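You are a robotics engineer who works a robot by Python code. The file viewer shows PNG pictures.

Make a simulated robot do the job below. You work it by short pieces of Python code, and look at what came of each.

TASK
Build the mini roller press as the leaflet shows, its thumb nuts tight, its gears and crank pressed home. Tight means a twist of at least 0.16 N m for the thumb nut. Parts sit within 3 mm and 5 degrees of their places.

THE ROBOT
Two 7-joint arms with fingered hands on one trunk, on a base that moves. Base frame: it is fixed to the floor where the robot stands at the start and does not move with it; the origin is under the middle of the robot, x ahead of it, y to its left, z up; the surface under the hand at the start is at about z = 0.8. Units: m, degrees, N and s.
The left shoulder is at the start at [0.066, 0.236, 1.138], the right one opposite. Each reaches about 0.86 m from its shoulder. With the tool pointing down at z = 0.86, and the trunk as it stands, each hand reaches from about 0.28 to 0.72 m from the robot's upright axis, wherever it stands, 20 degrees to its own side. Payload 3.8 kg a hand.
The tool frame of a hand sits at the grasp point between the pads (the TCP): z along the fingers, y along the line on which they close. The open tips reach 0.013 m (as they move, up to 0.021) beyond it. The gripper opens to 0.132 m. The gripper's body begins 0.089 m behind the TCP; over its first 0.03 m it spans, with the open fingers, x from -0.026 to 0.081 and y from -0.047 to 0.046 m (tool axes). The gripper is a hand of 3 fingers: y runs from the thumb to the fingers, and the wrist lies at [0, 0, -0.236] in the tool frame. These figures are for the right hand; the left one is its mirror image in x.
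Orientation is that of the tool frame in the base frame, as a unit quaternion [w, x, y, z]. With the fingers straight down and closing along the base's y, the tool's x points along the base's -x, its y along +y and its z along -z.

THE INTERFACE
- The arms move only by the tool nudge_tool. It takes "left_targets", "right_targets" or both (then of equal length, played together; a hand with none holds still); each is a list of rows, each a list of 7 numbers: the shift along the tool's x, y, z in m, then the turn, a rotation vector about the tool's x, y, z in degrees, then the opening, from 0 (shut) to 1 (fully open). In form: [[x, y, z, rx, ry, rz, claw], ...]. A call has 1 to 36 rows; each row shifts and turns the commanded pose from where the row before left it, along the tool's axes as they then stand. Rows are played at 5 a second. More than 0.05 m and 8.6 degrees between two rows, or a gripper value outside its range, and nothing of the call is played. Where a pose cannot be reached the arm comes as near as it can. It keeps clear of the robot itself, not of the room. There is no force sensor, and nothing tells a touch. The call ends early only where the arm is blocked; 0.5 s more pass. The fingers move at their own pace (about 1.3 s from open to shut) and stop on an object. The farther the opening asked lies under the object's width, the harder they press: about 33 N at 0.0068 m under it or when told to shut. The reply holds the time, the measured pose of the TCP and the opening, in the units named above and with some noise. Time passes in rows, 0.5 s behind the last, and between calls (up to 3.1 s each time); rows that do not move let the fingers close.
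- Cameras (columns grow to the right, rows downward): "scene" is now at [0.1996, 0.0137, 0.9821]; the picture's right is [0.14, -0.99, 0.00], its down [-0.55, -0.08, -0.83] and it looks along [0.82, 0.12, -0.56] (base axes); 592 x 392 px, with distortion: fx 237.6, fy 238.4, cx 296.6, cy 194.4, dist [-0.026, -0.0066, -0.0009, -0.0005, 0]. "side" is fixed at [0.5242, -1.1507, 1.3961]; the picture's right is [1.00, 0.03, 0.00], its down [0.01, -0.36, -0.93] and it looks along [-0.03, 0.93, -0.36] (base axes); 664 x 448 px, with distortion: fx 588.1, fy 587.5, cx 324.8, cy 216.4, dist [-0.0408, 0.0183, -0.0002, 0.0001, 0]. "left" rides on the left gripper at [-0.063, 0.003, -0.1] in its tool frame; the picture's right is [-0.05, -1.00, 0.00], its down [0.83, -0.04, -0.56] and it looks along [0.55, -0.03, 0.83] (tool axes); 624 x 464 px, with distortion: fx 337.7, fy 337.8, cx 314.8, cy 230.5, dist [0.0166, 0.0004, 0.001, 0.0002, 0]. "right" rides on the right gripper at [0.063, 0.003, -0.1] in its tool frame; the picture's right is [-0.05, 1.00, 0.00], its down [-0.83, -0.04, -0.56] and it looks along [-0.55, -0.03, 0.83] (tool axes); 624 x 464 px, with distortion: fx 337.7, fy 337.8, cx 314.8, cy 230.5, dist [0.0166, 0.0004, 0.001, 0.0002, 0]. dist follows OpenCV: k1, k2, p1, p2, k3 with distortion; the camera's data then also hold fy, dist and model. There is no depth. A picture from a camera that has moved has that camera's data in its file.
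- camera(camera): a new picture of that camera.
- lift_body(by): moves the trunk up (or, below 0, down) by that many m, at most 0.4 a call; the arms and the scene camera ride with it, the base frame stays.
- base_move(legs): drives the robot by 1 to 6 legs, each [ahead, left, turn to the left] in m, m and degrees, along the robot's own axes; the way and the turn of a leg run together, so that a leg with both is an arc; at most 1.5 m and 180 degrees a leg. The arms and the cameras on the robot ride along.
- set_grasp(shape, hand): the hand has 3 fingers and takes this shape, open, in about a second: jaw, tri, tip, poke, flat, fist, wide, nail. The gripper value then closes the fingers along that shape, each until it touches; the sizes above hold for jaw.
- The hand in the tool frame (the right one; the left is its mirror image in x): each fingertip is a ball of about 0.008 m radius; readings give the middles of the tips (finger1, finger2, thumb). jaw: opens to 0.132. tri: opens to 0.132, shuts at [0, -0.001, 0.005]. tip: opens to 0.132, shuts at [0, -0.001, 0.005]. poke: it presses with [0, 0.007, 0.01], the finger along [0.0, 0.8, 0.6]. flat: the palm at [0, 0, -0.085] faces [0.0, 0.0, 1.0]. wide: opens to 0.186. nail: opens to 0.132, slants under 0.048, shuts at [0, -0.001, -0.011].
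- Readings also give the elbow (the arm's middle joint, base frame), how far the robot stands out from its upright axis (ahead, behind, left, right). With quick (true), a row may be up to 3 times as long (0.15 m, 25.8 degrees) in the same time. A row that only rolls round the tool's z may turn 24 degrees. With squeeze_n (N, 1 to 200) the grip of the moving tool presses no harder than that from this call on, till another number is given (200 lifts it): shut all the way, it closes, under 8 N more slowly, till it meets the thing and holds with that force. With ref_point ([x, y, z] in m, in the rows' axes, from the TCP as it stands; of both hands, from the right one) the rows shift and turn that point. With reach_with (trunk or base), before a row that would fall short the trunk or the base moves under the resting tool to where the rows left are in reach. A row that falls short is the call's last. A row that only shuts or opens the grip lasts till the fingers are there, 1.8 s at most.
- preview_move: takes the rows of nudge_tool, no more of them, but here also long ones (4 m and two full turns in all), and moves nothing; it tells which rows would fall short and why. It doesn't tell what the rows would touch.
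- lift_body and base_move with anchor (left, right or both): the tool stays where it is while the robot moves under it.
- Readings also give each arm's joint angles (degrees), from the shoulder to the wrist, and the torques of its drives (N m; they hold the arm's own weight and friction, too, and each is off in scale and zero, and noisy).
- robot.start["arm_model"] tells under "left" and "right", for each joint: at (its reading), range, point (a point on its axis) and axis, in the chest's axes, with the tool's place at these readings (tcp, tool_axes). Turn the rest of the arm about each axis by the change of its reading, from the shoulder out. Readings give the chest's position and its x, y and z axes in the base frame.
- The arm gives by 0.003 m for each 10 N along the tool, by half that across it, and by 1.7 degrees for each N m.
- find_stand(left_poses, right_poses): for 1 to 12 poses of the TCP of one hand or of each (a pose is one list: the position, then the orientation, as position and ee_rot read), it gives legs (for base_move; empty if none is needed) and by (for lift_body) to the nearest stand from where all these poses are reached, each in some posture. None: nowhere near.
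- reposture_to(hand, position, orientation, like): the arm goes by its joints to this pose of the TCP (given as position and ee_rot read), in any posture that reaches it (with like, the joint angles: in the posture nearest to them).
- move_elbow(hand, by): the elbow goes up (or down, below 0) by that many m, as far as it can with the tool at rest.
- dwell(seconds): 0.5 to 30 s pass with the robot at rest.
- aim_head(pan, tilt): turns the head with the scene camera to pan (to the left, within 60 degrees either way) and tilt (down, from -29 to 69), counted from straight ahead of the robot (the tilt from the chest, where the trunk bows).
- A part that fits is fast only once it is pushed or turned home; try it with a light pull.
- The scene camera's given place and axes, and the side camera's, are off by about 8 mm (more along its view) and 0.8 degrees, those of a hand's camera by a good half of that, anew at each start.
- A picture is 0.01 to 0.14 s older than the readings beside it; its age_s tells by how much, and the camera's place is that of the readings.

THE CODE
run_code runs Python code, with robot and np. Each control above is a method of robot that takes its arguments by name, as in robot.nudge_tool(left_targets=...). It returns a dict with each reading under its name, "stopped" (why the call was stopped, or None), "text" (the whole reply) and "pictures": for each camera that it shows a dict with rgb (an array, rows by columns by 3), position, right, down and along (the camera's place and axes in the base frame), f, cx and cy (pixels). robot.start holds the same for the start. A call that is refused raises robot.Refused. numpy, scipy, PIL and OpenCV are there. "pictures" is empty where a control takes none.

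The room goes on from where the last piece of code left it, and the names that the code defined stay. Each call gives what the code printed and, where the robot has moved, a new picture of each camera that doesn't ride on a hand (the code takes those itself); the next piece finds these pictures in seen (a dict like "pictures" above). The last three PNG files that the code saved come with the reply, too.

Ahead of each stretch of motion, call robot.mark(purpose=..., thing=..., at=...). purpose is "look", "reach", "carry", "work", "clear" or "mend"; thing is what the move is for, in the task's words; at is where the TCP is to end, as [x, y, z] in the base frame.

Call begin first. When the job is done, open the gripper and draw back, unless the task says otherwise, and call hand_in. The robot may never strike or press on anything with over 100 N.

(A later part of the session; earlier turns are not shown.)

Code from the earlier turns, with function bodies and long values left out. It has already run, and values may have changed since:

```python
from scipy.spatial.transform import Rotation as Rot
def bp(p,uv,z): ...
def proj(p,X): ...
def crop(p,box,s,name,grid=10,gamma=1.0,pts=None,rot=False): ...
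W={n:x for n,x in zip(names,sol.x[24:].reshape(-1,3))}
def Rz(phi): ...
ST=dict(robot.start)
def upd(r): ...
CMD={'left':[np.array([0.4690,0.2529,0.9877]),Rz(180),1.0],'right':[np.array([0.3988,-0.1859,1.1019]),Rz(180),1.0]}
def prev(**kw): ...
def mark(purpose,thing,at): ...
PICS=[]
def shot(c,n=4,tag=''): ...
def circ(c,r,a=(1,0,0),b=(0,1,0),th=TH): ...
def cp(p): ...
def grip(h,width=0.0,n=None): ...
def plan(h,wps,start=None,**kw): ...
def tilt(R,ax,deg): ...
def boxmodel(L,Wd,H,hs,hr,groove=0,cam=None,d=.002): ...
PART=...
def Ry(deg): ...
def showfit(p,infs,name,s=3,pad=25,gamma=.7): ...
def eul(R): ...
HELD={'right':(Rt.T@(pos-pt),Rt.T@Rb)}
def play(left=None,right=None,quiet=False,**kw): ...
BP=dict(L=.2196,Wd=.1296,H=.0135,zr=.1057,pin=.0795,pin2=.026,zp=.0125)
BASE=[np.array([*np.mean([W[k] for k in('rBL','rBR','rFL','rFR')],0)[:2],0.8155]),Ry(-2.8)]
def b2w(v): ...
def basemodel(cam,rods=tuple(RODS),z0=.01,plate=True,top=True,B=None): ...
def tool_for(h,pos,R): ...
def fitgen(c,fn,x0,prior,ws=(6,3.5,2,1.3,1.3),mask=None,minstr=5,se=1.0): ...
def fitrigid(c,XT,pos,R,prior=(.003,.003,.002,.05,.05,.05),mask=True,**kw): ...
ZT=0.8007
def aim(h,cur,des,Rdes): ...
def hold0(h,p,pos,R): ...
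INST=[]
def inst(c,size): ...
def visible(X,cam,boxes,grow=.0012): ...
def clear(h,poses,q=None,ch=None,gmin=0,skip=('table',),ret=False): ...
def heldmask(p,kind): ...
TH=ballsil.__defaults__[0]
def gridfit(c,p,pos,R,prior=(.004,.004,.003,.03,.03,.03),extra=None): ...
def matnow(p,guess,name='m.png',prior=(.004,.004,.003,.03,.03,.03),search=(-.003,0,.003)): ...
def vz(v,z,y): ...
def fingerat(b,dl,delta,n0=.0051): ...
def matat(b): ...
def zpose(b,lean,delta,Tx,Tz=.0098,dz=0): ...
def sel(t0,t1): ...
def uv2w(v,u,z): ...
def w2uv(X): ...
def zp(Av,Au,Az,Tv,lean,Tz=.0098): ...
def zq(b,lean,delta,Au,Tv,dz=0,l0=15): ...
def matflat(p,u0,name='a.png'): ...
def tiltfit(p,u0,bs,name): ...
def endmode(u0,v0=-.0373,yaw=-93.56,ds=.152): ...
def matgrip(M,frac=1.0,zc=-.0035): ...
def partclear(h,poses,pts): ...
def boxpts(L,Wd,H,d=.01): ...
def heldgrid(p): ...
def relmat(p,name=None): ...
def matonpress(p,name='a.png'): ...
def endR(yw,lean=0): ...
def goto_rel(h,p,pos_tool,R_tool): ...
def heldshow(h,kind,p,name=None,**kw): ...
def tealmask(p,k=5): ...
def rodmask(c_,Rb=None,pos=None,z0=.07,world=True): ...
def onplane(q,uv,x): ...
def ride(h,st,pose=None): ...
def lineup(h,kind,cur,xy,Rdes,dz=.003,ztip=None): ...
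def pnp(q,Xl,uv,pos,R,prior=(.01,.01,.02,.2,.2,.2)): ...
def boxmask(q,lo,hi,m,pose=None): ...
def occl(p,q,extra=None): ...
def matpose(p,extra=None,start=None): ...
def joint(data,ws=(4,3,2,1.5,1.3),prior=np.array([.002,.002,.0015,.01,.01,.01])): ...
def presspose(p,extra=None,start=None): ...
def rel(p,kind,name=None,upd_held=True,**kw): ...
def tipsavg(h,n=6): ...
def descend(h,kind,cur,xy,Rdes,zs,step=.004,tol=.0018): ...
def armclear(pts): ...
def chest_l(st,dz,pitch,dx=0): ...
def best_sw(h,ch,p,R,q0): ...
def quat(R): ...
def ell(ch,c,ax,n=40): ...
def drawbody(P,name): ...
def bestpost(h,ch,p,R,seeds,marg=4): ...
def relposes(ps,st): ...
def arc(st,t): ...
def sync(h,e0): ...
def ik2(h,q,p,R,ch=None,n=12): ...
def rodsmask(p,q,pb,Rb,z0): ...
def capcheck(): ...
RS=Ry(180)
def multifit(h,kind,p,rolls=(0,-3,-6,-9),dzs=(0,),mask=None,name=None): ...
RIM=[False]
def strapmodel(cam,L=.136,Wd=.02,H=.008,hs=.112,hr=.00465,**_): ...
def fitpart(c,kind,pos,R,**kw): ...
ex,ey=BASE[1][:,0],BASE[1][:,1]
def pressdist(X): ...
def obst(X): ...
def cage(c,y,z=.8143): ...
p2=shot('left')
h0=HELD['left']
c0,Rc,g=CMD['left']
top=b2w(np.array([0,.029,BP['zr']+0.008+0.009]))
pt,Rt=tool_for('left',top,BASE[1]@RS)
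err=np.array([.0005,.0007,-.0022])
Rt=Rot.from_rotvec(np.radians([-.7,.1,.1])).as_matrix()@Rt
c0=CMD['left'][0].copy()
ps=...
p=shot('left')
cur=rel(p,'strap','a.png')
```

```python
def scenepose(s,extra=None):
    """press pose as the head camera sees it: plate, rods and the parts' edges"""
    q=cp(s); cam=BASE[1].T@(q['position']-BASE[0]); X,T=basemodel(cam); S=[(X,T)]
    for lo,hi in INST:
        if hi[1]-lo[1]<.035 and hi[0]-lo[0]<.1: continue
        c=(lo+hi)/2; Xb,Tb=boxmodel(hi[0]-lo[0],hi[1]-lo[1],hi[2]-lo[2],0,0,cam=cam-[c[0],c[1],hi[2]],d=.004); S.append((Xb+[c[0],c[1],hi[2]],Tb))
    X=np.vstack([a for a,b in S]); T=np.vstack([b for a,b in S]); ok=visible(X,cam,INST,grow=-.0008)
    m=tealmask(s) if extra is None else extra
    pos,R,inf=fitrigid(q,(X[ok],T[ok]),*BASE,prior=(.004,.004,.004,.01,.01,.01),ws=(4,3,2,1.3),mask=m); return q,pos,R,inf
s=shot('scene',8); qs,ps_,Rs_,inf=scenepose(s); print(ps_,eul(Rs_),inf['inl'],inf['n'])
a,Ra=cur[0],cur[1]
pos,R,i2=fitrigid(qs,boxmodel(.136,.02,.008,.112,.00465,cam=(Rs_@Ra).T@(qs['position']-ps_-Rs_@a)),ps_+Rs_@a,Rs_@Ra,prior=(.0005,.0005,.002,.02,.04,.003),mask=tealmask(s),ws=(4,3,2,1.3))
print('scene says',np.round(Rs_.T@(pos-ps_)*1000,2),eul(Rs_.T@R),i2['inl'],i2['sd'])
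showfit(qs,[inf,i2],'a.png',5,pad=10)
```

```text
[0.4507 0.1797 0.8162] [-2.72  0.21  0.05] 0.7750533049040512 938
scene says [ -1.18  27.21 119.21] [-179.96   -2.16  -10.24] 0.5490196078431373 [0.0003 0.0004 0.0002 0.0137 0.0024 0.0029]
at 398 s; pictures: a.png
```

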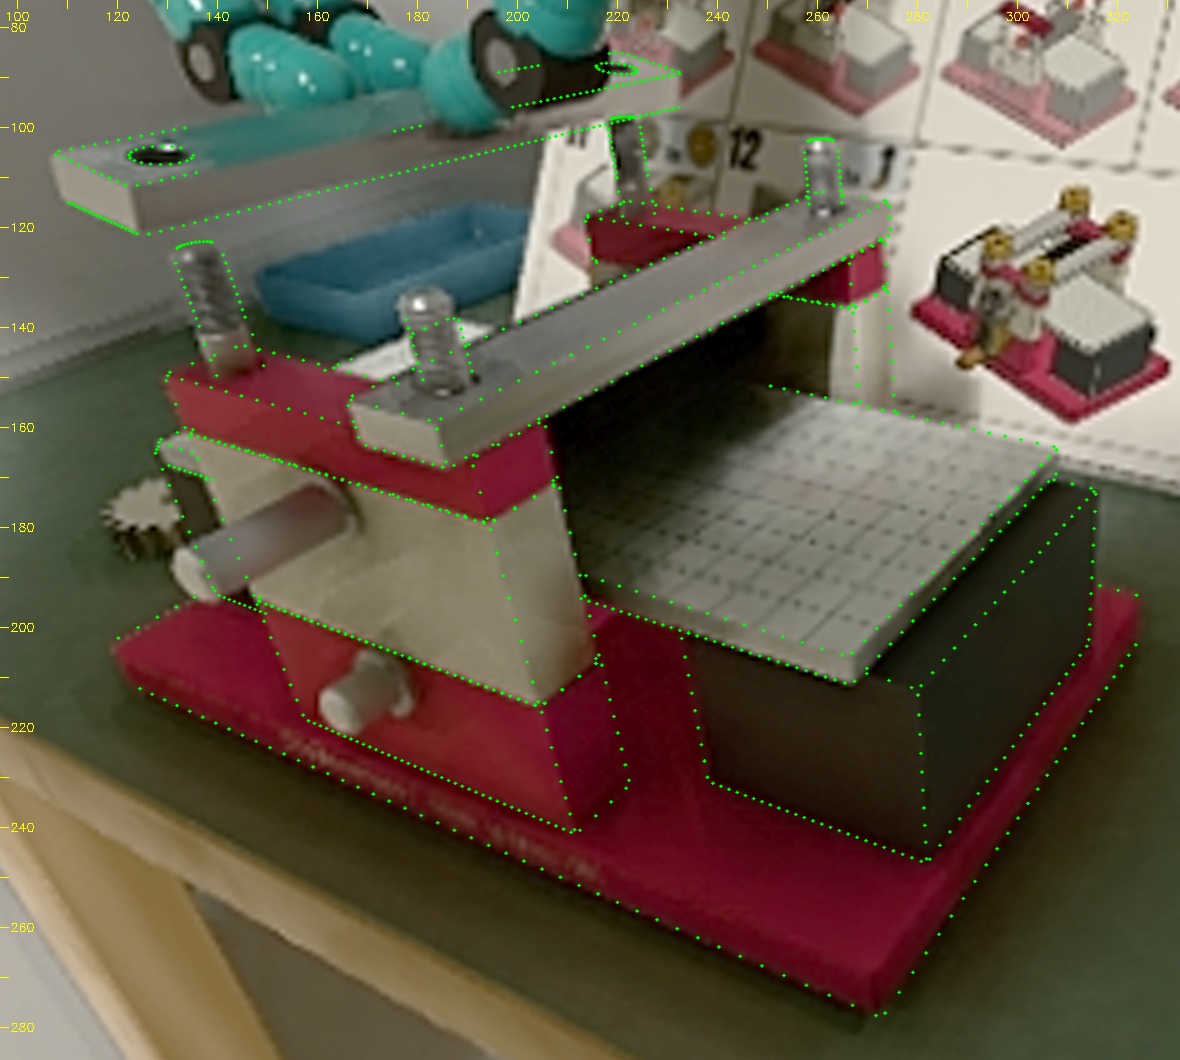

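```python
HS=(np.array([-.00072,-.00372,-.0079]),np.diag([1,-1,-1.])@Rot.from_euler('ZYX',[0,-.6,-12.2],degrees=True).as_matrix()); HELD['left']=HS
cur=rel(p,'strap',None,upd_held=False)
RSd=tilt(RS,'x',-1.5)
pa,Ra=aim('left',cur,(0,.0288,BP['zr']+.008+.004),RSd); ps=plan('left',[(pa,Ra)],step=.006,astep=4); o=clear('left',ps,gmin=.3,ret=True)
if o[-1][2][3][1]<.475:
    play(left=ps); p=shot('left'); heldshow('left','strap',p,'b.png',mask=tealmask(p)); H1=HELD['left']; HELD['left']=HS; cur=rel(p,'strap','a.png',upd_held=False)
```

```text
base [0.4494 0.1776 0.8164] [-2.94 -0.34 -0.06] med 0.21 n 186 | part top [ -0.89  27.08 118.61] bottom [ -1.23  28.66 110.78] [-179.79   -2.45  -11.45]
left n 5 ikerr 0.0001 q end [ 90.  73. -60. 119. -80.  84. -41.] elbow [0.244 0.471 1.144] {'hand-rods': (39, 0), 'hand-press': (20, 0), 'arm-leftwall': (14, 4)}
left t 399.9 pos [0.4498 0.2087 0.926 ] err mm [-0.6 -0.5 -1.2] rot err [ 0.27 -0.2   0.27] w 0.0123 q [89.3, 72.5, -59.6, 119.6, -80.3, 83.7, -40.7] elb [0.2443, 0.4716, 1.1442] tq [12.18, 6.87, 7.25, 0.33, 0.03, -0.25, -0.24]
held [-0.77 -3.8  -7.04] world [177.    -0.6   -1.54] inl 0.84 tips in part [[-10.7, -17.2, 1.0], [13.3, -17.2, 0.3], [1.0, 12.0, 7.9]]
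base [0.4492 0.1782 0.8171] [-2.83 -0.37  0.03] med 0.20 n 165 | part top [ -0.33  28.39 118.07] bottom [ -0.36  28.57 110.07] [179.96  -0.19  -1.31]
at 400 s; pictures: scene, side, b.png, a.png
```

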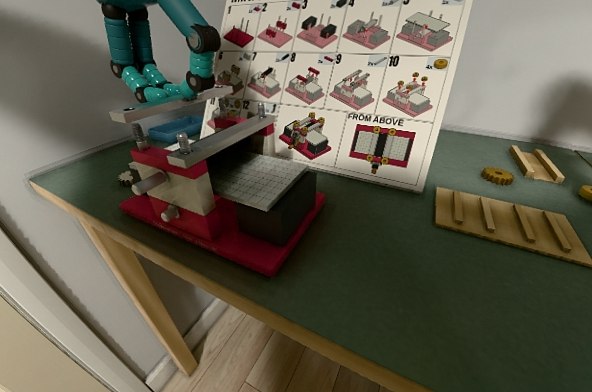

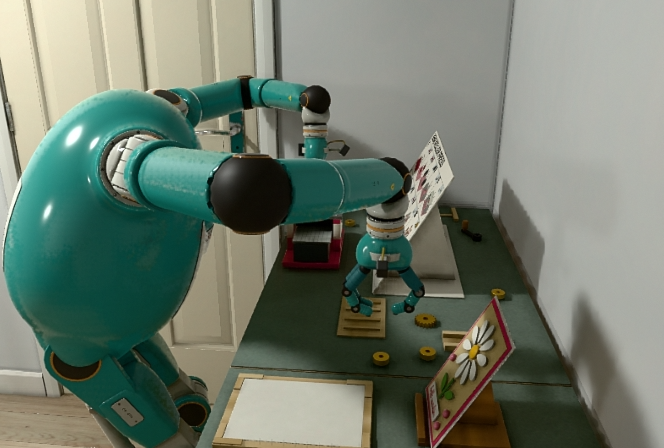

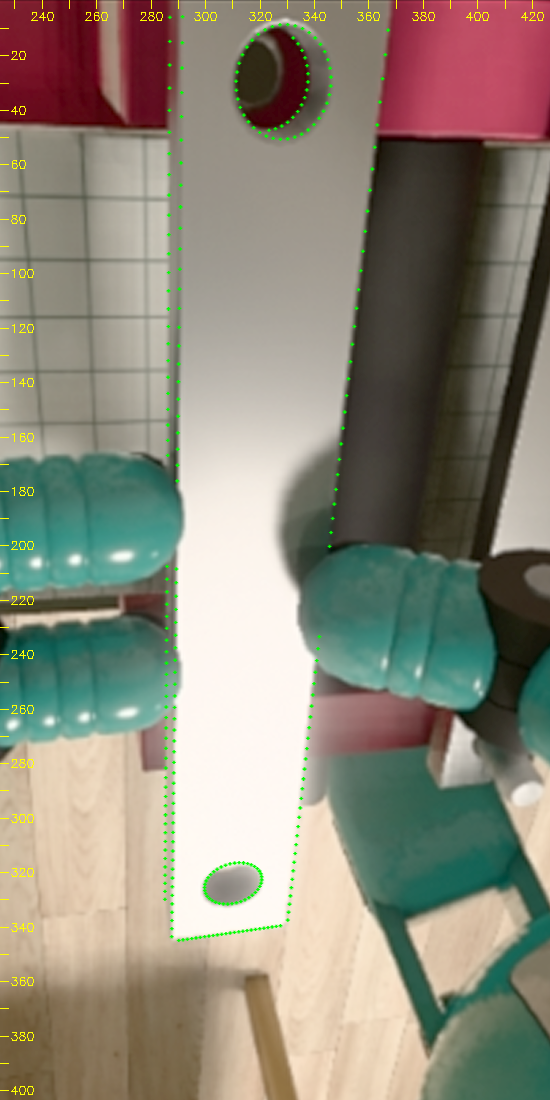

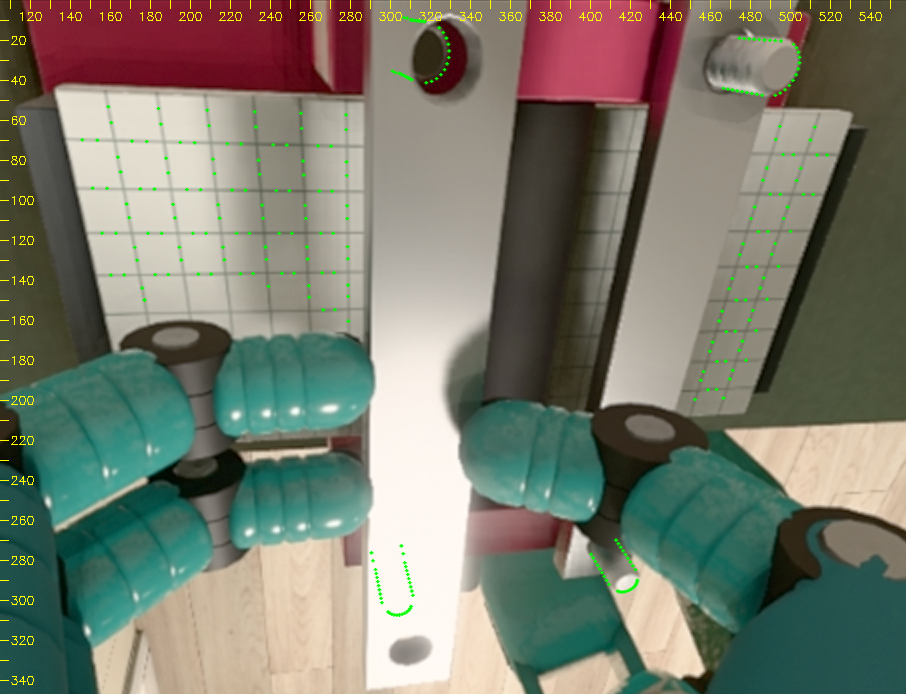

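```python
RIM[0]=False
pz,Ra=aim('left',cur,(-.0001,.0287,.008),RSd); g=CMD['left'][2]
ps=plan('left',[(pz+[0,0,.094],Ra)],step=.004); ps=[(np.r_[pz[:2],a[0][2]],Ra,g) for a in ps]
o=clear('left',ps+[(pz+[0,0,.084],Ra,g)],gmin=.3,ret=True)
play(left=ps); p=shot('left'); heldshow('left','strap',p,None,mask=tealmask(p)); HELD['left']=HS; cur=rel(p,'strap','a.png',upd_held=False)
crop(p,(280,0,370,80),9,'b.png',gamma=.7)
```

```text
left n 8 ikerr 0.0002 q end [ 87.  72. -61. 119. -83.  81. -41.] elbow [0.244 0.471 1.132] {'hand-rods': (40, 0), 'hand-press': (-4, 7), 'arm-leftwall': (14, 7), 'arm-lever': (38, 7)}
left t 401.5 pos [0.4513 0.2088 0.9099] err mm [-0.1 -0.7 -1.3] rot err [ 0.31 -0.35  0.25] w 0.0123 q [87.6, 72.0, -60.5, 119.9, -82.8, 82.2, -40.8] elb [0.2434, 0.4717, 1.1361] tq [11.83, 6.63, 7.34, 0.36, 0.04, -0.32, -0.27]
held [ 0.35 -3.79 -7.22] world [177.25   0.71  -2.65] inl 0.81 tips in part [[-11.9, -17.1, 0.4], [12.1, -17.2, 0.1], [-0.2, 11.9, 7.9]]
base [0.4495 0.178  0.8164] [-2.74 -0.37 -0.06] med 0.17 n 123 | part top [  0.72  28.87 101.79] bottom [ 0.75 29.11 93.79] [179.9    0.21  -1.7 ]
at 402 s; pictures: scene, side, a.png, b.png
```

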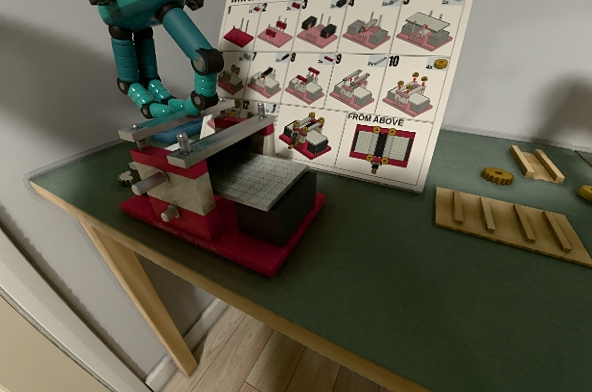

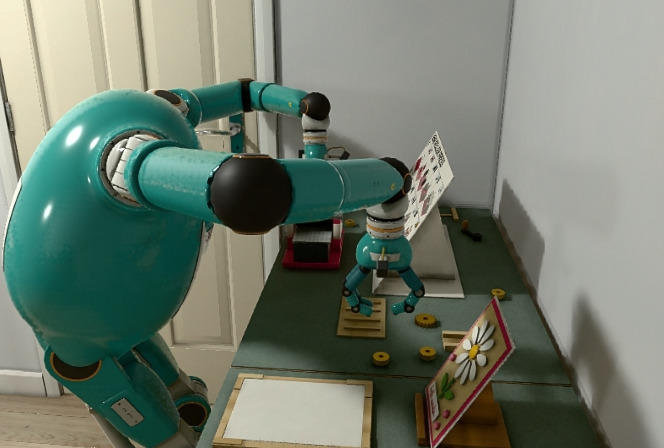

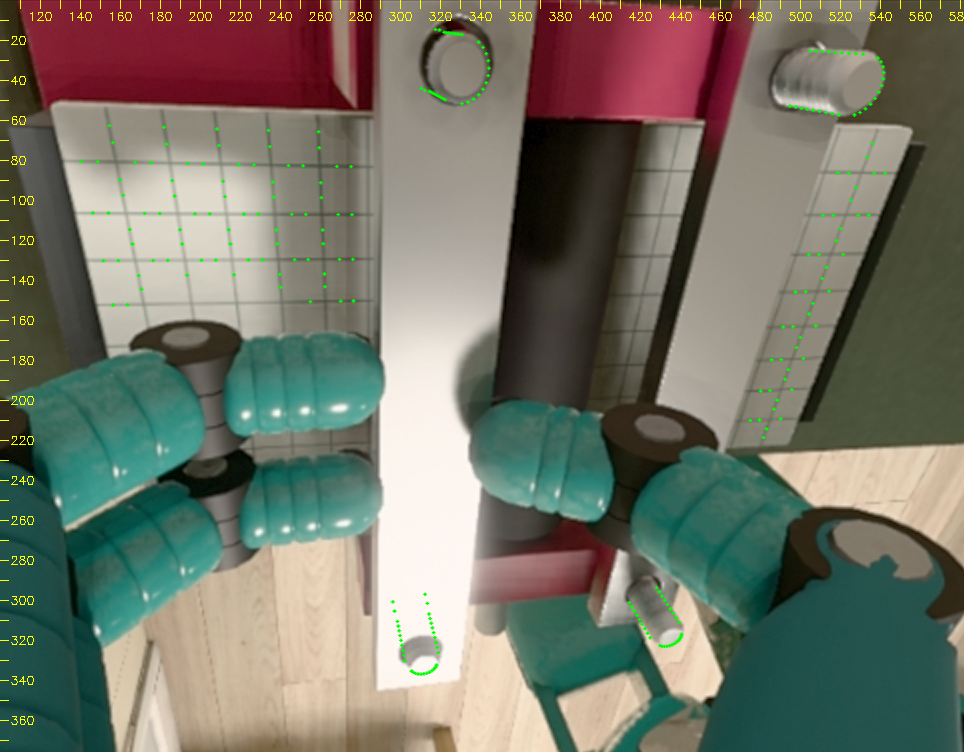

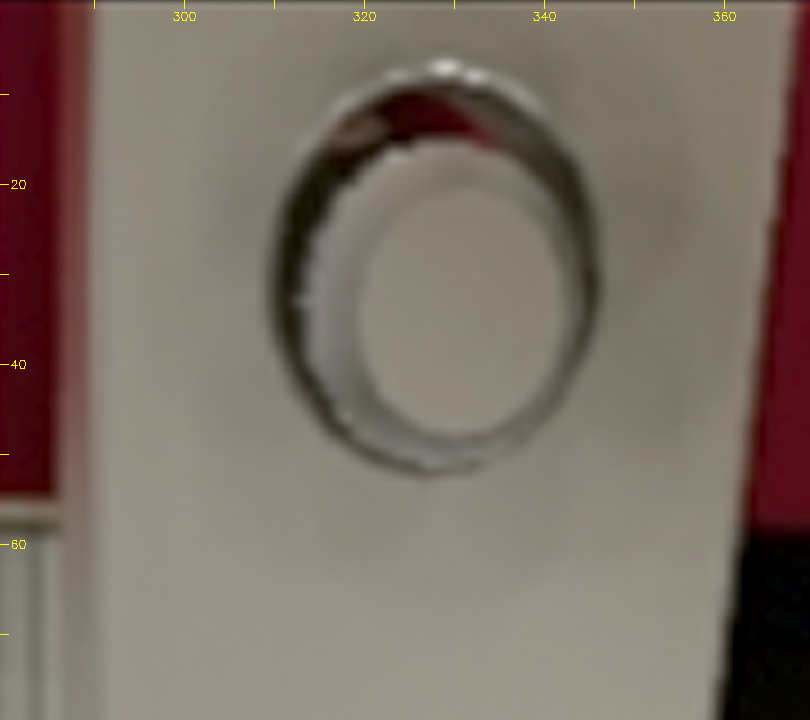

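```python
c0,Rc,g=CMD['left']
W_=[(-.0007,0,-.002),(-.0008,-.0001,-.004),(-.0008,-.0001,-.0055),(-.0013,.0002,-.006),(-.0008,.0004,-.0063),(-.0004,-.0001,-.0066),(-.0008,-.0005,-.007),(-.0008,-.0001,-.0085)]
play(left=[(c0+ex*a+ey*b+[0,0,d],Rc,g) for a,b,d in W_])
p=shot('left'); heldshow('left','strap',p,None,mask=tealmask(p)); HELD['left']=HS; cur=rel(p,'strap','a.png',upd_held=False)
s=shot('scene',8); crop(s,(90,80,300,220),6,'c.png',gamma=.7)
```

```text
left t 403.6 pos [0.4499 0.2094 0.9013] err mm [-0.7 -0.1 -1.4] rot err [ 0.31 -0.35  0.25] w 0.0116 q [86.6, 71.9, -60.9, 120.1, -83.9, 81.4, -40.8] elb [0.2438, 0.4726, 1.1284] tq [11.52, 6.71, 7.15, 0.2, -0.05, -0.26, -0.21]
held [-0.06 -3.51 -6.86] world [177.1    0.55  -2.46] inl 0.85 tips in part [[-11.7, -17.1, -0.7], [12.5, -17.0, 0.5], [0.2, 12.1, 8.3]]
base [0.4494 0.1784 0.8163] [-2.84 -0.45 -0.1 ] med 0.23 n 111 | part top [ 0.07 28.87 93.29] bottom [ 0.08 29.11 85.29] [179.88   0.12  -1.76]
at 405 s; pictures: scene, side, a.png, c.png
```

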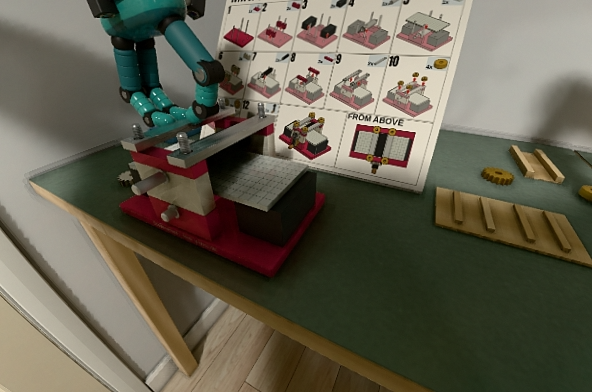

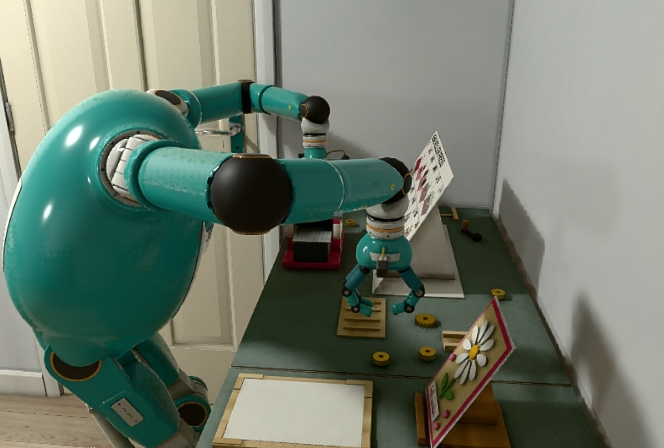

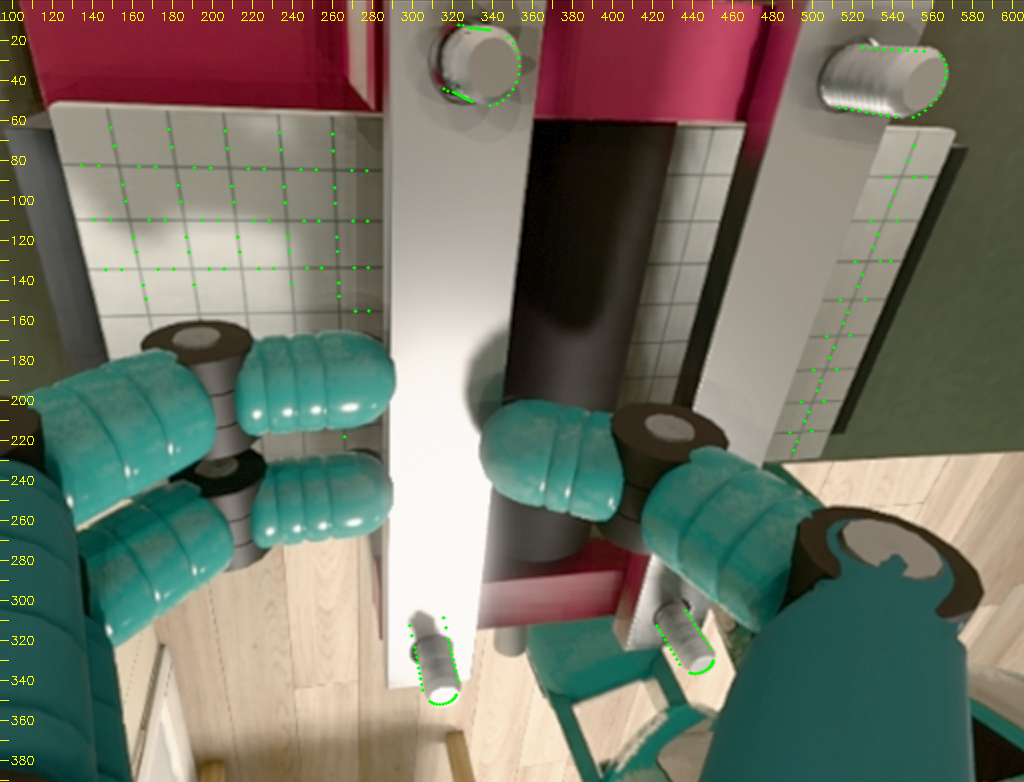

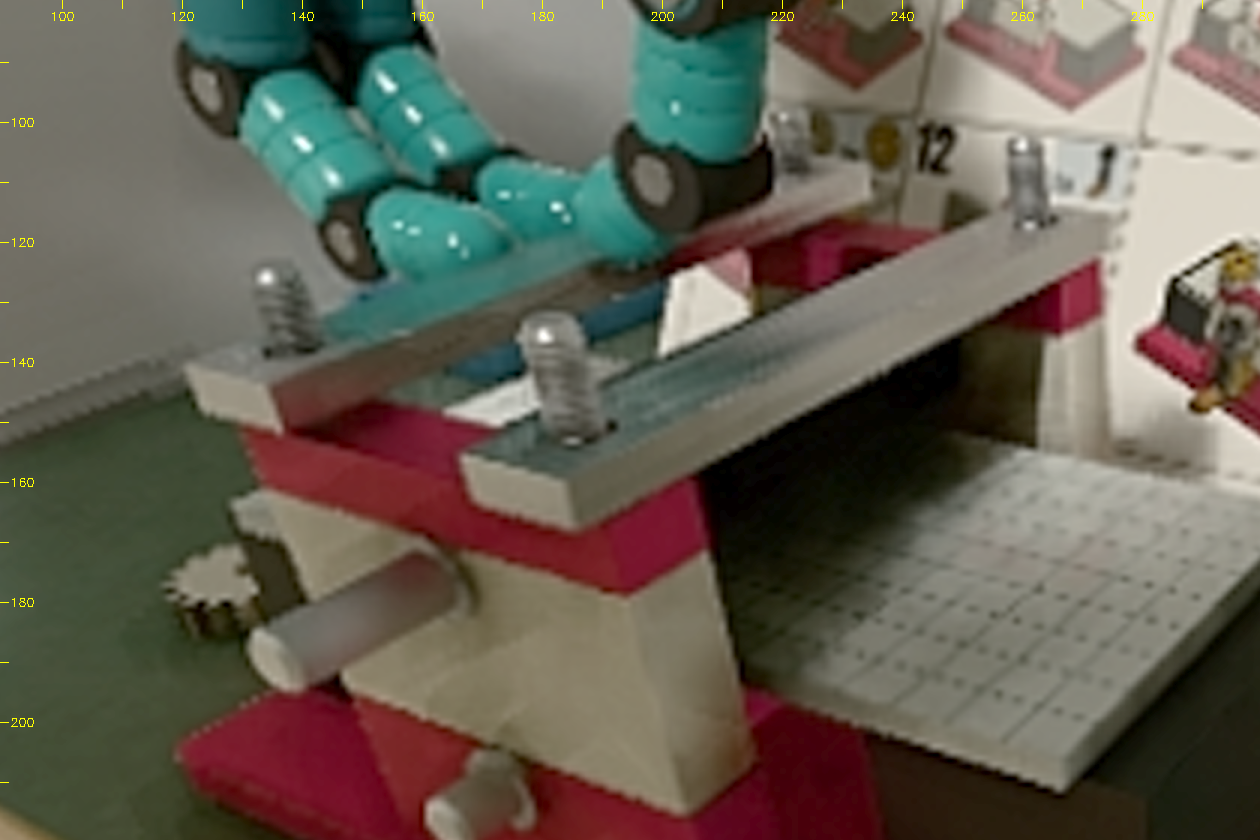

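```python
c0,Rc,g=CMD['left']
play(left=[(c0+[0,0,-.002],Rc,g)],quiet=True)
mark('clear','grey strap',CMD['left'][0]+[0,0,.05])
grip('left',0.031,18)
p=shot('left'); q=cp(p); pb,Rb,_=presspose(p,heldmask(p,'strap'))
pos,R,inf=fitpart(q,'strap',pb+Rb@np.array([0,.029,.0902]),Rb@RS,mask=rodsmask(p,q,pb,Rb,.093)); a=Rb.T@(pos-pb); print(np.round(a*1000,2),eul(Rb.T@R),inf['inl'])
c0=CMD['left'][0].copy()
for tgt in (W['n4']+[0.0,0,.10],W['n4']+[0.03,0.03,.13]):
  for ph in(177,230,267):
    psL=plan('left',[(c0+[0,0,.05],None,None),(tgt,Rz(ph),None)],step=.035,blend=.025); print(ph,end=' '); clear('left',psL,gmin=.3)
clear('left',[(W['n4']+[0,0,.002],Rz(177),.3)]); clear('left',[(W['n4']+[0,0,.002],Rz(230),.3)]); clear('left',[(W['n4']+[0,0,.002],Rz(267),.3)])
s=shot('scene',8); crop(s,(90,80,300,220),6,'c.png',gamma=.7)
```

```text
width 0.03 tips [[-0.0121, 0.0224, -0.0112], [0.0116, 0.0227, -0.0111], [0.0, -0.0248, -0.0119]]
[-0.59 28.46 88.62] [-179.97   -0.03   -2.35] 0.9607843137254902
177 left n 9 ikerr 0.0001 q end [ 92.  69. -64.  92. -88.  91. -65.] elbow [0.261 0.462 1.143] {'hand-rods': (27, 3), 'hand-press': (10, 0), 'arm-leftwall': (14, 0), 'arm-lever': (44, 0)}
230 left n 11 ikerr 0.0001 q end [ 93.  70. -66.  93. -88.  90. -12.] elbow [0.261 0.462 1.148] {'hand-rods': (22, 4), 'hand-press': (11, 0), 'arm-leftwall': (13, 3), 'arm-lever': (44, 0)}
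267 left n 15 ikerr 0.0002 q end [ 94.  70. -67.  93. -87.  90.  25.] elbow [0.261 0.462 1.151] {'hand-rods': (20, 5), 'hand-press': (13, 0), 'arm-leftwall': (12, 5), 'arm-lever': (45, 0)}
177 left n 10 ikerr 0.0001 q end [ 96.  67. -64.  80. -88.  95. -73.] elbow [0.278 0.45  1.153] {'hand-rods': (30, 3), 'hand-press': (11, 0), 'arm-leftwall': (14, 0), 'arm-lever': (44, 0)}
230 left n 11 ikerr 0.0001 q end [ 97.  67. -66.  80. -87.  94. -20.] elbow [0.278 0.45  1.158] {'hand-rods': (27, 3), 'hand-press': (11, 0), 'arm-leftwall': (14, 0), 'arm-lever': (44, 0)}
267 left n 15 ikerr 0.0001 q end [ 98.  67. -67.  80. -86.  94.  17.] elbow [0.277 0.45  1.161] {'hand-rods': (25, 4), 'hand-press': (13, 0), 'arm-leftwall': (13, 4), 'arm-lever': (45, 0)}
left n 1 ikerr 0.0000 q end [ 84.  66. -68.  90. -95.  81. -65.] elbow [0.263 0.459 1.1  ] {'hand-press': (22, 0), 'arm-leftwall': (26, 0), 'arm-lever': (18, 0)}
left n 1 ikerr 0.0000 q end [ 84.  66. -68.  90. -95.  81. -12.] elbow [0.264 0.459 1.101] {'hand-leaflet': (41, 0), 'hand-lplate': (36, 0), 'arm-leftwall': (26, 0), 'arm-lever': (19, 0)}
left n 1 ikerr 0.0000 q end [ 84.  66. -68.  90. -95.  81.  25.] elbow [0.263 0.459 1.1  ] {'hand-leaflet': (35, 0), 'hand-lplate': (29, 0), 'hand-press': (41, 0), 'arm-leftwall': (26, 0), 'arm-lever': (18, 0)}
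at 411 s; pictures: scene, side, c.png
```

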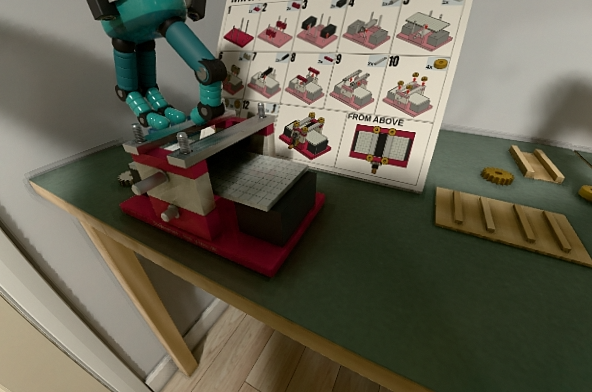

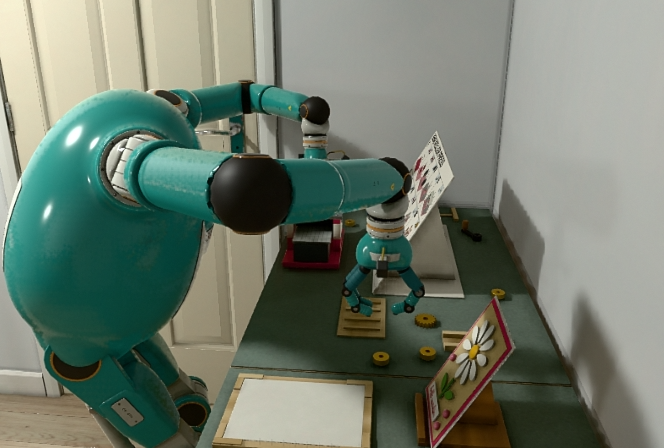

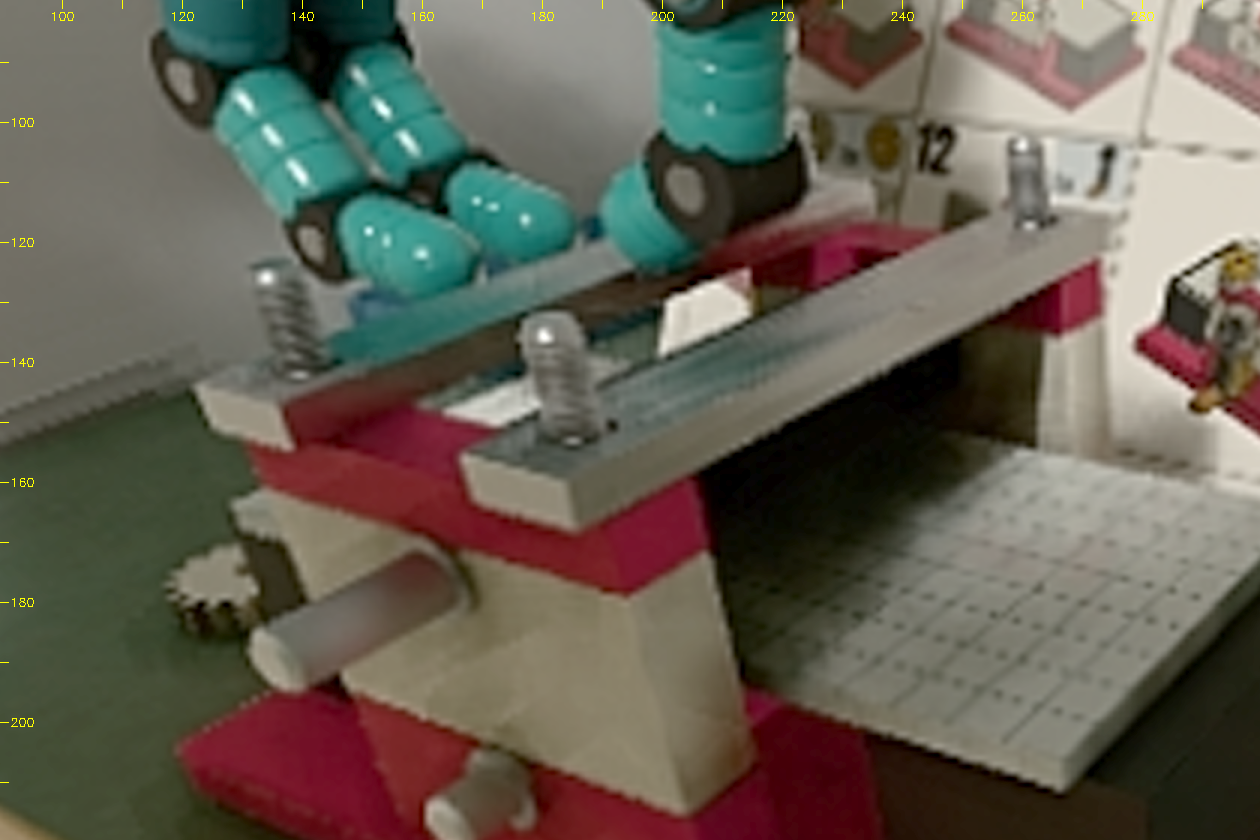

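```python
inst((0,0.029,0.0862),(0.136,0.02,0.008))
psL=plan('left',[(c0+[0,0,.05],None,None),(W['n4']+[0.035,0.035,.135],Rz(235),None)],step=.035,blend=.025)
mark('clear','grey strap',psL[-1][0])
play(left=psL)
mark('reach','thumb nut',[W['n1'][0],W['n1'][1],.8165])
r=upd(robot.set_grasp(shape='jaw',hand='right')); CMD['right'][2]=1.0
ps=plan('right',[(W['n1']+[.0005,-.004,.032],Rz(267))],step=.01); ps=[(a,b,.04/.132) for a,b,_ in ps]
play(right=ps)
p=shot('right',6); crop(p,(240,90,400,260),6,'a.png',gamma=.8)
```

```text
left t 413.1 pos [0.5714 0.382  0.9519] err mm [-0.1  1.1  2.4] rot err [0.1  0.05 0.18] w 0.03 q [97.3, 66.5, -65.2, 78.3, -87.3, 95.0, -16.1] elb [0.2791, 0.4457, 1.1607] tq [15.01, 7.17, 6.64, 0.48, -0.16, 0.09, -0.19]
right t 415.9 pos [ 0.5886 -0.2968  0.8448] err mm [-0.3  4.9 -1.7] rot err [0.25 0.24 0.08] w 0.0422 q [77.6, 93.2, -69.6, 116.5, 91.2, -72.8, -118.6] elb [0.4137, -0.5287, 1.1703] tq [8.6, 10.3, 4.86, 0.37, -0.21, 0.01, 0.06]
at 416 s; pictures: scene, side, a.png
```

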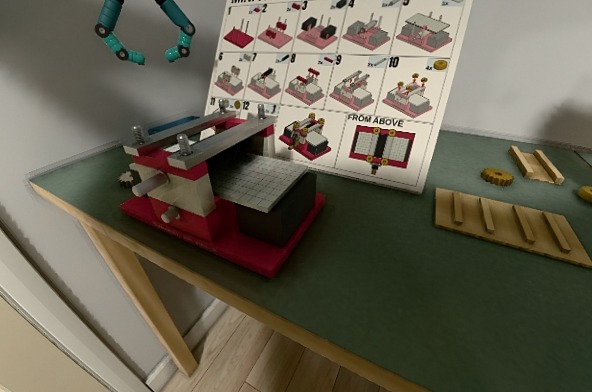

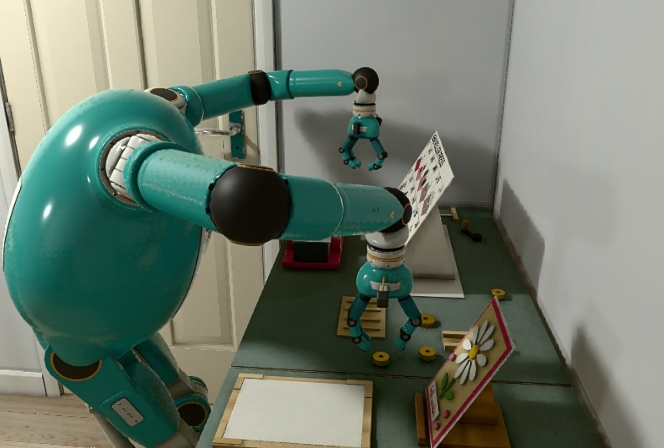

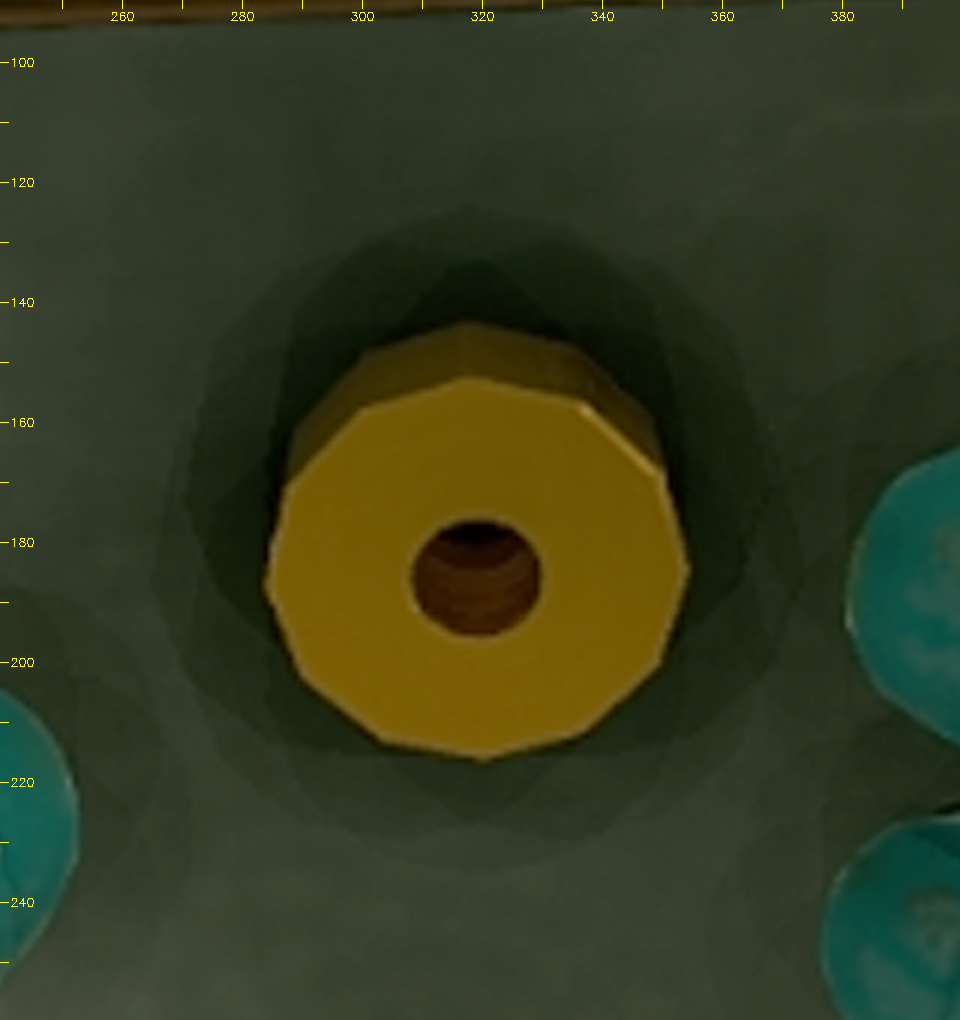

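```python
NUT=dict(Rn=.014,H=.014,hr=.0042)
def nutmodel(cam,Rn,H,hr,hole=True,ref=None):
    a=np.radians(np.arange(13)*30); V=np.c_[np.cos(a),np.sin(a),0*a]; S=[]; r0=ref or Rn
    for i in range(12):
        t=np.linspace(.15,.85,5)[:,None]; X=(V[i]*(1-t)+V[i+1]*t)*Rn; T=np.tile((V[i+1]-V[i])/np.linalg.norm(V[i+1]-V[i]),(5,1)); S.append((X,T))
        n=(V[i]+V[i+1]); n/=np.linalg.norm(n)
        if n@cam>r0+.008: S.append((X-[0,0,H],T))
    if hole: S.append(circ((0,0,0),hr,th=TH[::2]))
    return np.vstack([s[0] for s in S]),np.vstack([s[1] for s in S])
q=cp(p); n0=bp(q,np.array([319.,185.5]),ZT+.014).ravel(); best=None
for y0 in(-93,):
    cam=Ry(y0).T@(q['position']-n0)
    def fn(x):
        X,T=nutmodel(cam,x[3],x[4],x[5],ref=.014); R_=Ry(np.degrees(x[2])); return np.array([x[0],x[1],ZT+x[4]])+X@R_.T,T@R_.T
    x,inf=fitgen(q,fn,[n0[0],n0[1],np.radians(y0),.014,.014,.0042],[.003,.003,.2,.002,.003,.001],mask=tealmask(p)); print(x*[1,1,57.3,1e3,1e3,1e3],inf['inl'],inf['sd'])
showfit(q,[inf],'a.png',6,pad=20)
```

```text
[  0.5884  -0.2966 -93.6397  14.4727  10.2704   4.4038] 1.0 [0.0001 0.0002 0.0269 0.0001 0.0004 0.0001]
at 416 s; pictures: a.png
```

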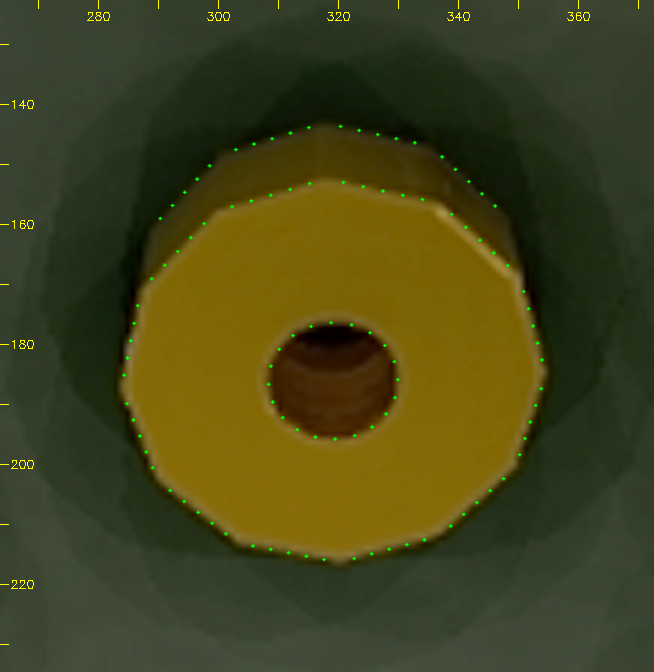

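```python
s=shot('scene',12); qs=cp(s)
for k in('n4','n2','n1'): print(k,proj(qs,W[k]))
cands=[(P['id'],np.linalg.norm(cp(P)['position']-W[k]).round(3),k,np.degrees(np.arcsin((cp(P)['position'][2]-.81)/np.linalg.norm(cp(P)['position']-W[k]))).round(),proj(cp(P),W[k]).round()) for P in PICS for k in('n4','n2','n1') if P['cam'] in('left','right','scene') and (W[k]-cp(P)['position'])@cp(P)['along']>.05 and 15<proj(cp(P),W[k])[0]<575 and 15<proj(cp(P),W[k])[1]<380]
cands=[c for c in cands if c[3]<42]; cands.sort(key=lambda c:c[1]); print(cands[:25])
```

```text
n4 [178.4767 153.1506]
n2 [593.1057 190.7688]
n1 [640.1977 229.2485]
[(143, np.float64(0.185), 'n1', np.float64(35.0), array([ 43., 305.])), (142, np.float64(0.25), 'n2', np.float64(36.0), array([182., 344.])), (49, np.float64(0.283), 'n2', np.float64(32.0), array([ 77., 343.])), (31, np.float64(0.284), 'n4', np.float64(35.0), array([291., 365.])), (52, np.float64(0.289), 'n2', np.float64(32.0), array([ 81., 340.])), (157, np.float64(0.298), 'n4', np.float64(39.0), array([299., 333.])), (158, np.float64(0.299), 'n4', np.float64(39.0), array([299., 332.])), (113, np.float64(0.303), 'n4', np.float64(36.0), array([229., 348.])), (156, np.float64(0.305), 'n4', np.float64(41.0), array([300., 325.])), (134, np.float64(0.312), 'n4', np.float64(31.0), array([146., 377.])), (135, np.float64(0.312), 'n4', np.float64(31.0), array([146., 377.])), (140, np.float64(0.313), 'n4', np.float64(32.0), array([157., 375.])), (141, np.float64(0.313), 'n4', np.float64(32.0), array([157., 375.])), (139, np.float64(0.337), 'n4', np.float64(38.0), array([170., 330.])), (21, np.float64(0.34), 'n4', np.float64(40.0), array([154., 327.])), (137, np.float64(0.34), 'n4', np.float64(39.0), array([173., 320.])), (138, np.float64(0.34), 'n4', np.float64(39.0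), array([173., 320.])), (133, np.float64(0.345), 'n4', np.float64(40.0), array([174., 315.])), (42, np.float64(0.354), 'n1', np.float64(31.0), array([ 24., 330.])), (132, np.float64(0.354), 'n4', np.float64(41.0), array([178., 303.])), (63, np.float64(0.371), 'n4', np.float64(29.0), array([349., 173.])), (88, np.float64(0.372), 'n4', np.float64(29.0), array([349., 174.])), (17, np.float64(0.435), 'n4', np.float64(35.0), array([192., 377.])), (208, np.float64(0.473), 'n4', np.float64(21.0), array([178., 152.])), (216, np.float64(0.473), 'n4', np.float64(22.0), array([178., 152.]))]
at 416 s; pictures: none, as the robot has not moved
```

```python
crop(PICS[143],(5,270,85,335),10,'a.png',gamma=.6); crop(PICS[142],(150,315,215,370),12,'b.png',gamma=.6); crop(PICS[63],(325,155,375,195),16,'c.png',gamma=.6)
```

```text
at 416 s; pictures: a.png, b.png, c.png
```

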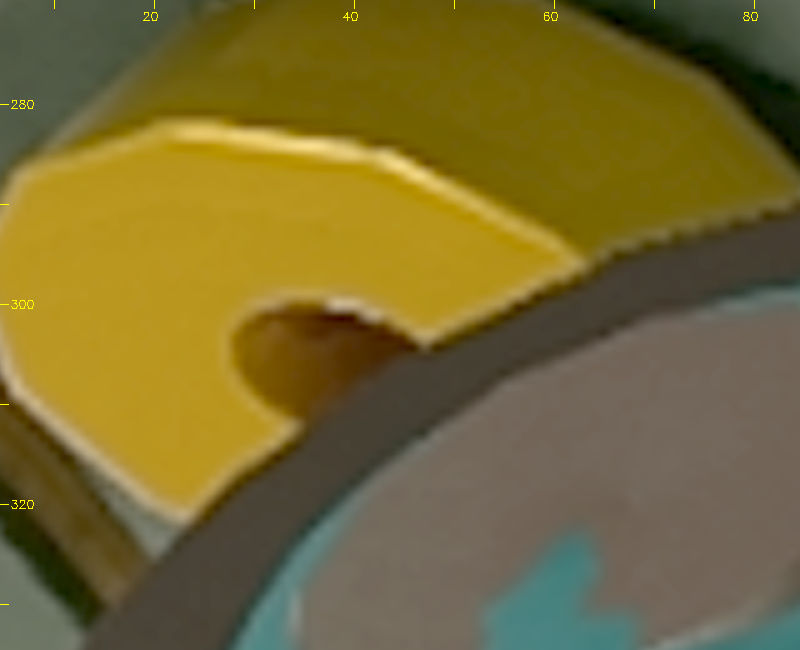

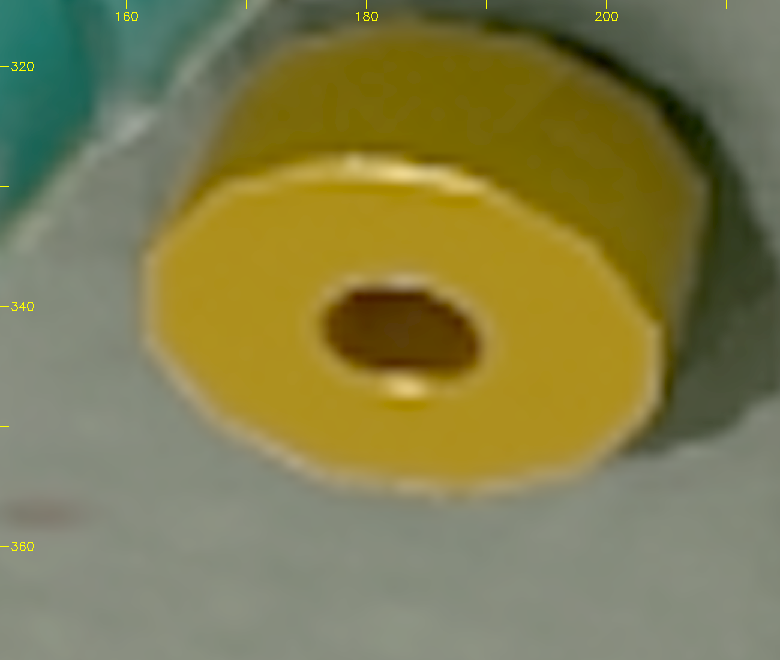

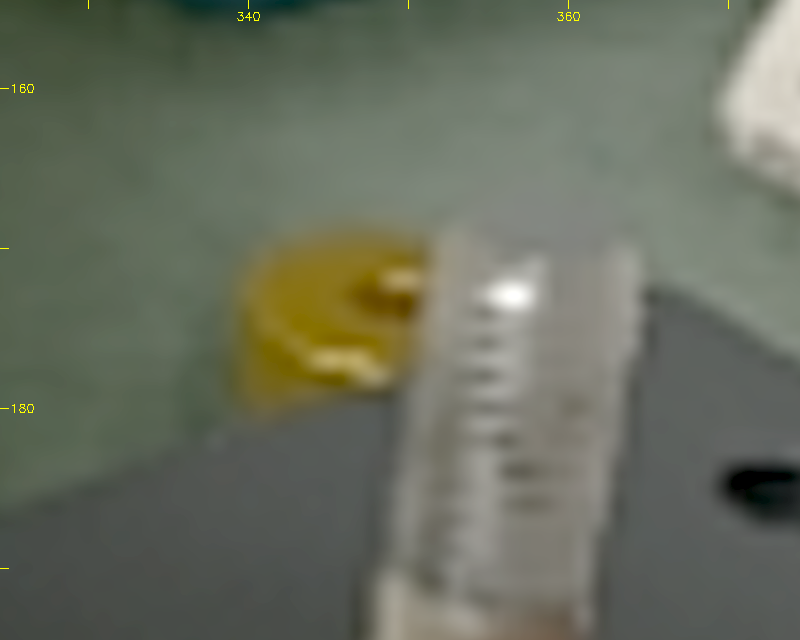

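```python
NUT=dict(Rn=.0141,H=.010,hr=.0043); PART['nut']=dict(H=.014)
_fitpart1=fitpart
def fitpart(c,kind,pos,R,**kw):
    if kind!='nut': return _fitpart1(c,kind,pos,R,**kw)
    kw.setdefault('prior',(.002,.002,.0015,.04,.04,.1)); hole=kw.pop('hole',True); best=None
    for dy in kw.pop('yaws',(0,-10,10)):
        R0=R@Ry(dy); r=fitrigid(c,nutmodel(R0.T@(c['position']-pos),hole=hole,**NUT),pos,R0,**kw); sc=r[2]['inl']-np.median(np.abs(r[2]['r']))*.5-abs(dy)*.002
        if best is None or sc>best[0]: best=(sc,r)
    return best[1]
q=cp(p); pos,R,inf=fitpart(q,'nut',n0,Ry(-93.6),mask=tealmask(p),prior=(.003,.003,.0005,.003,.003,.1)); print(pos,eul(R),inf['inl'])
Rt=Rz(eul(R)[0]+15); pc,Rc=goto_rel('right',p,pos+[0,0,.0013]-Rt@[0,0.002,0],Rt)
play(right=plan('right',[(pc,Rc,.036)],step=.012))
p2=shot('right'); hold0('right',p2,pos,R); heldshow('right','nut',p2,None,mask=tealmask(p2))
if abs(HELD['right'][0][2]-.0013)<.0012:
    grip('right',0,12)
    p2=shot('right'); heldshow('right','nut',p2,'a.png',mask=tealmask(p2))
```

```text
[ 0.5883 -0.2983  0.8144] [-93.65  -0.01  -0.  ] 1.0
right t 417.4 pos [ 0.5892 -0.2976  0.8164] err mm [-1.4  4.2 -0.4] rot err [0.21 0.21 0.12] w 0.0358 q [74.9, 90.9, -70.7, 115.4, 87.5, -70.0, -132.1] elb [0.4207, -0.5216, 1.1549] tq [8.38, 10.68, 4.64, 0.71, -0.26, 0.01, 0.13]
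held [-0.1   1.63  2.3 ] world [-93.75  -0.04  -0.02] inl 0.99 tips in part [[17.7, -19.1, -3.0], [-4.7, -25.3, -2.8], [-8.0, 27.0, -0.1]]
width 0.0178 tips [[0.0119, 0.0173, 0.0059], [-0.0128, 0.0164, 0.0048], [0.0002, -0.0173, 0.0042]]
held [-0.18  1.79  2.11] world [-94.88   0.68   0.25] inl 1.00 tips in part [[16.0, -11.5, -3.6], [-8.0, -17.6, -2.8], [-5.0, 18.4, -2.2]]
at 419 s; pictures: scene, side, a.png
```

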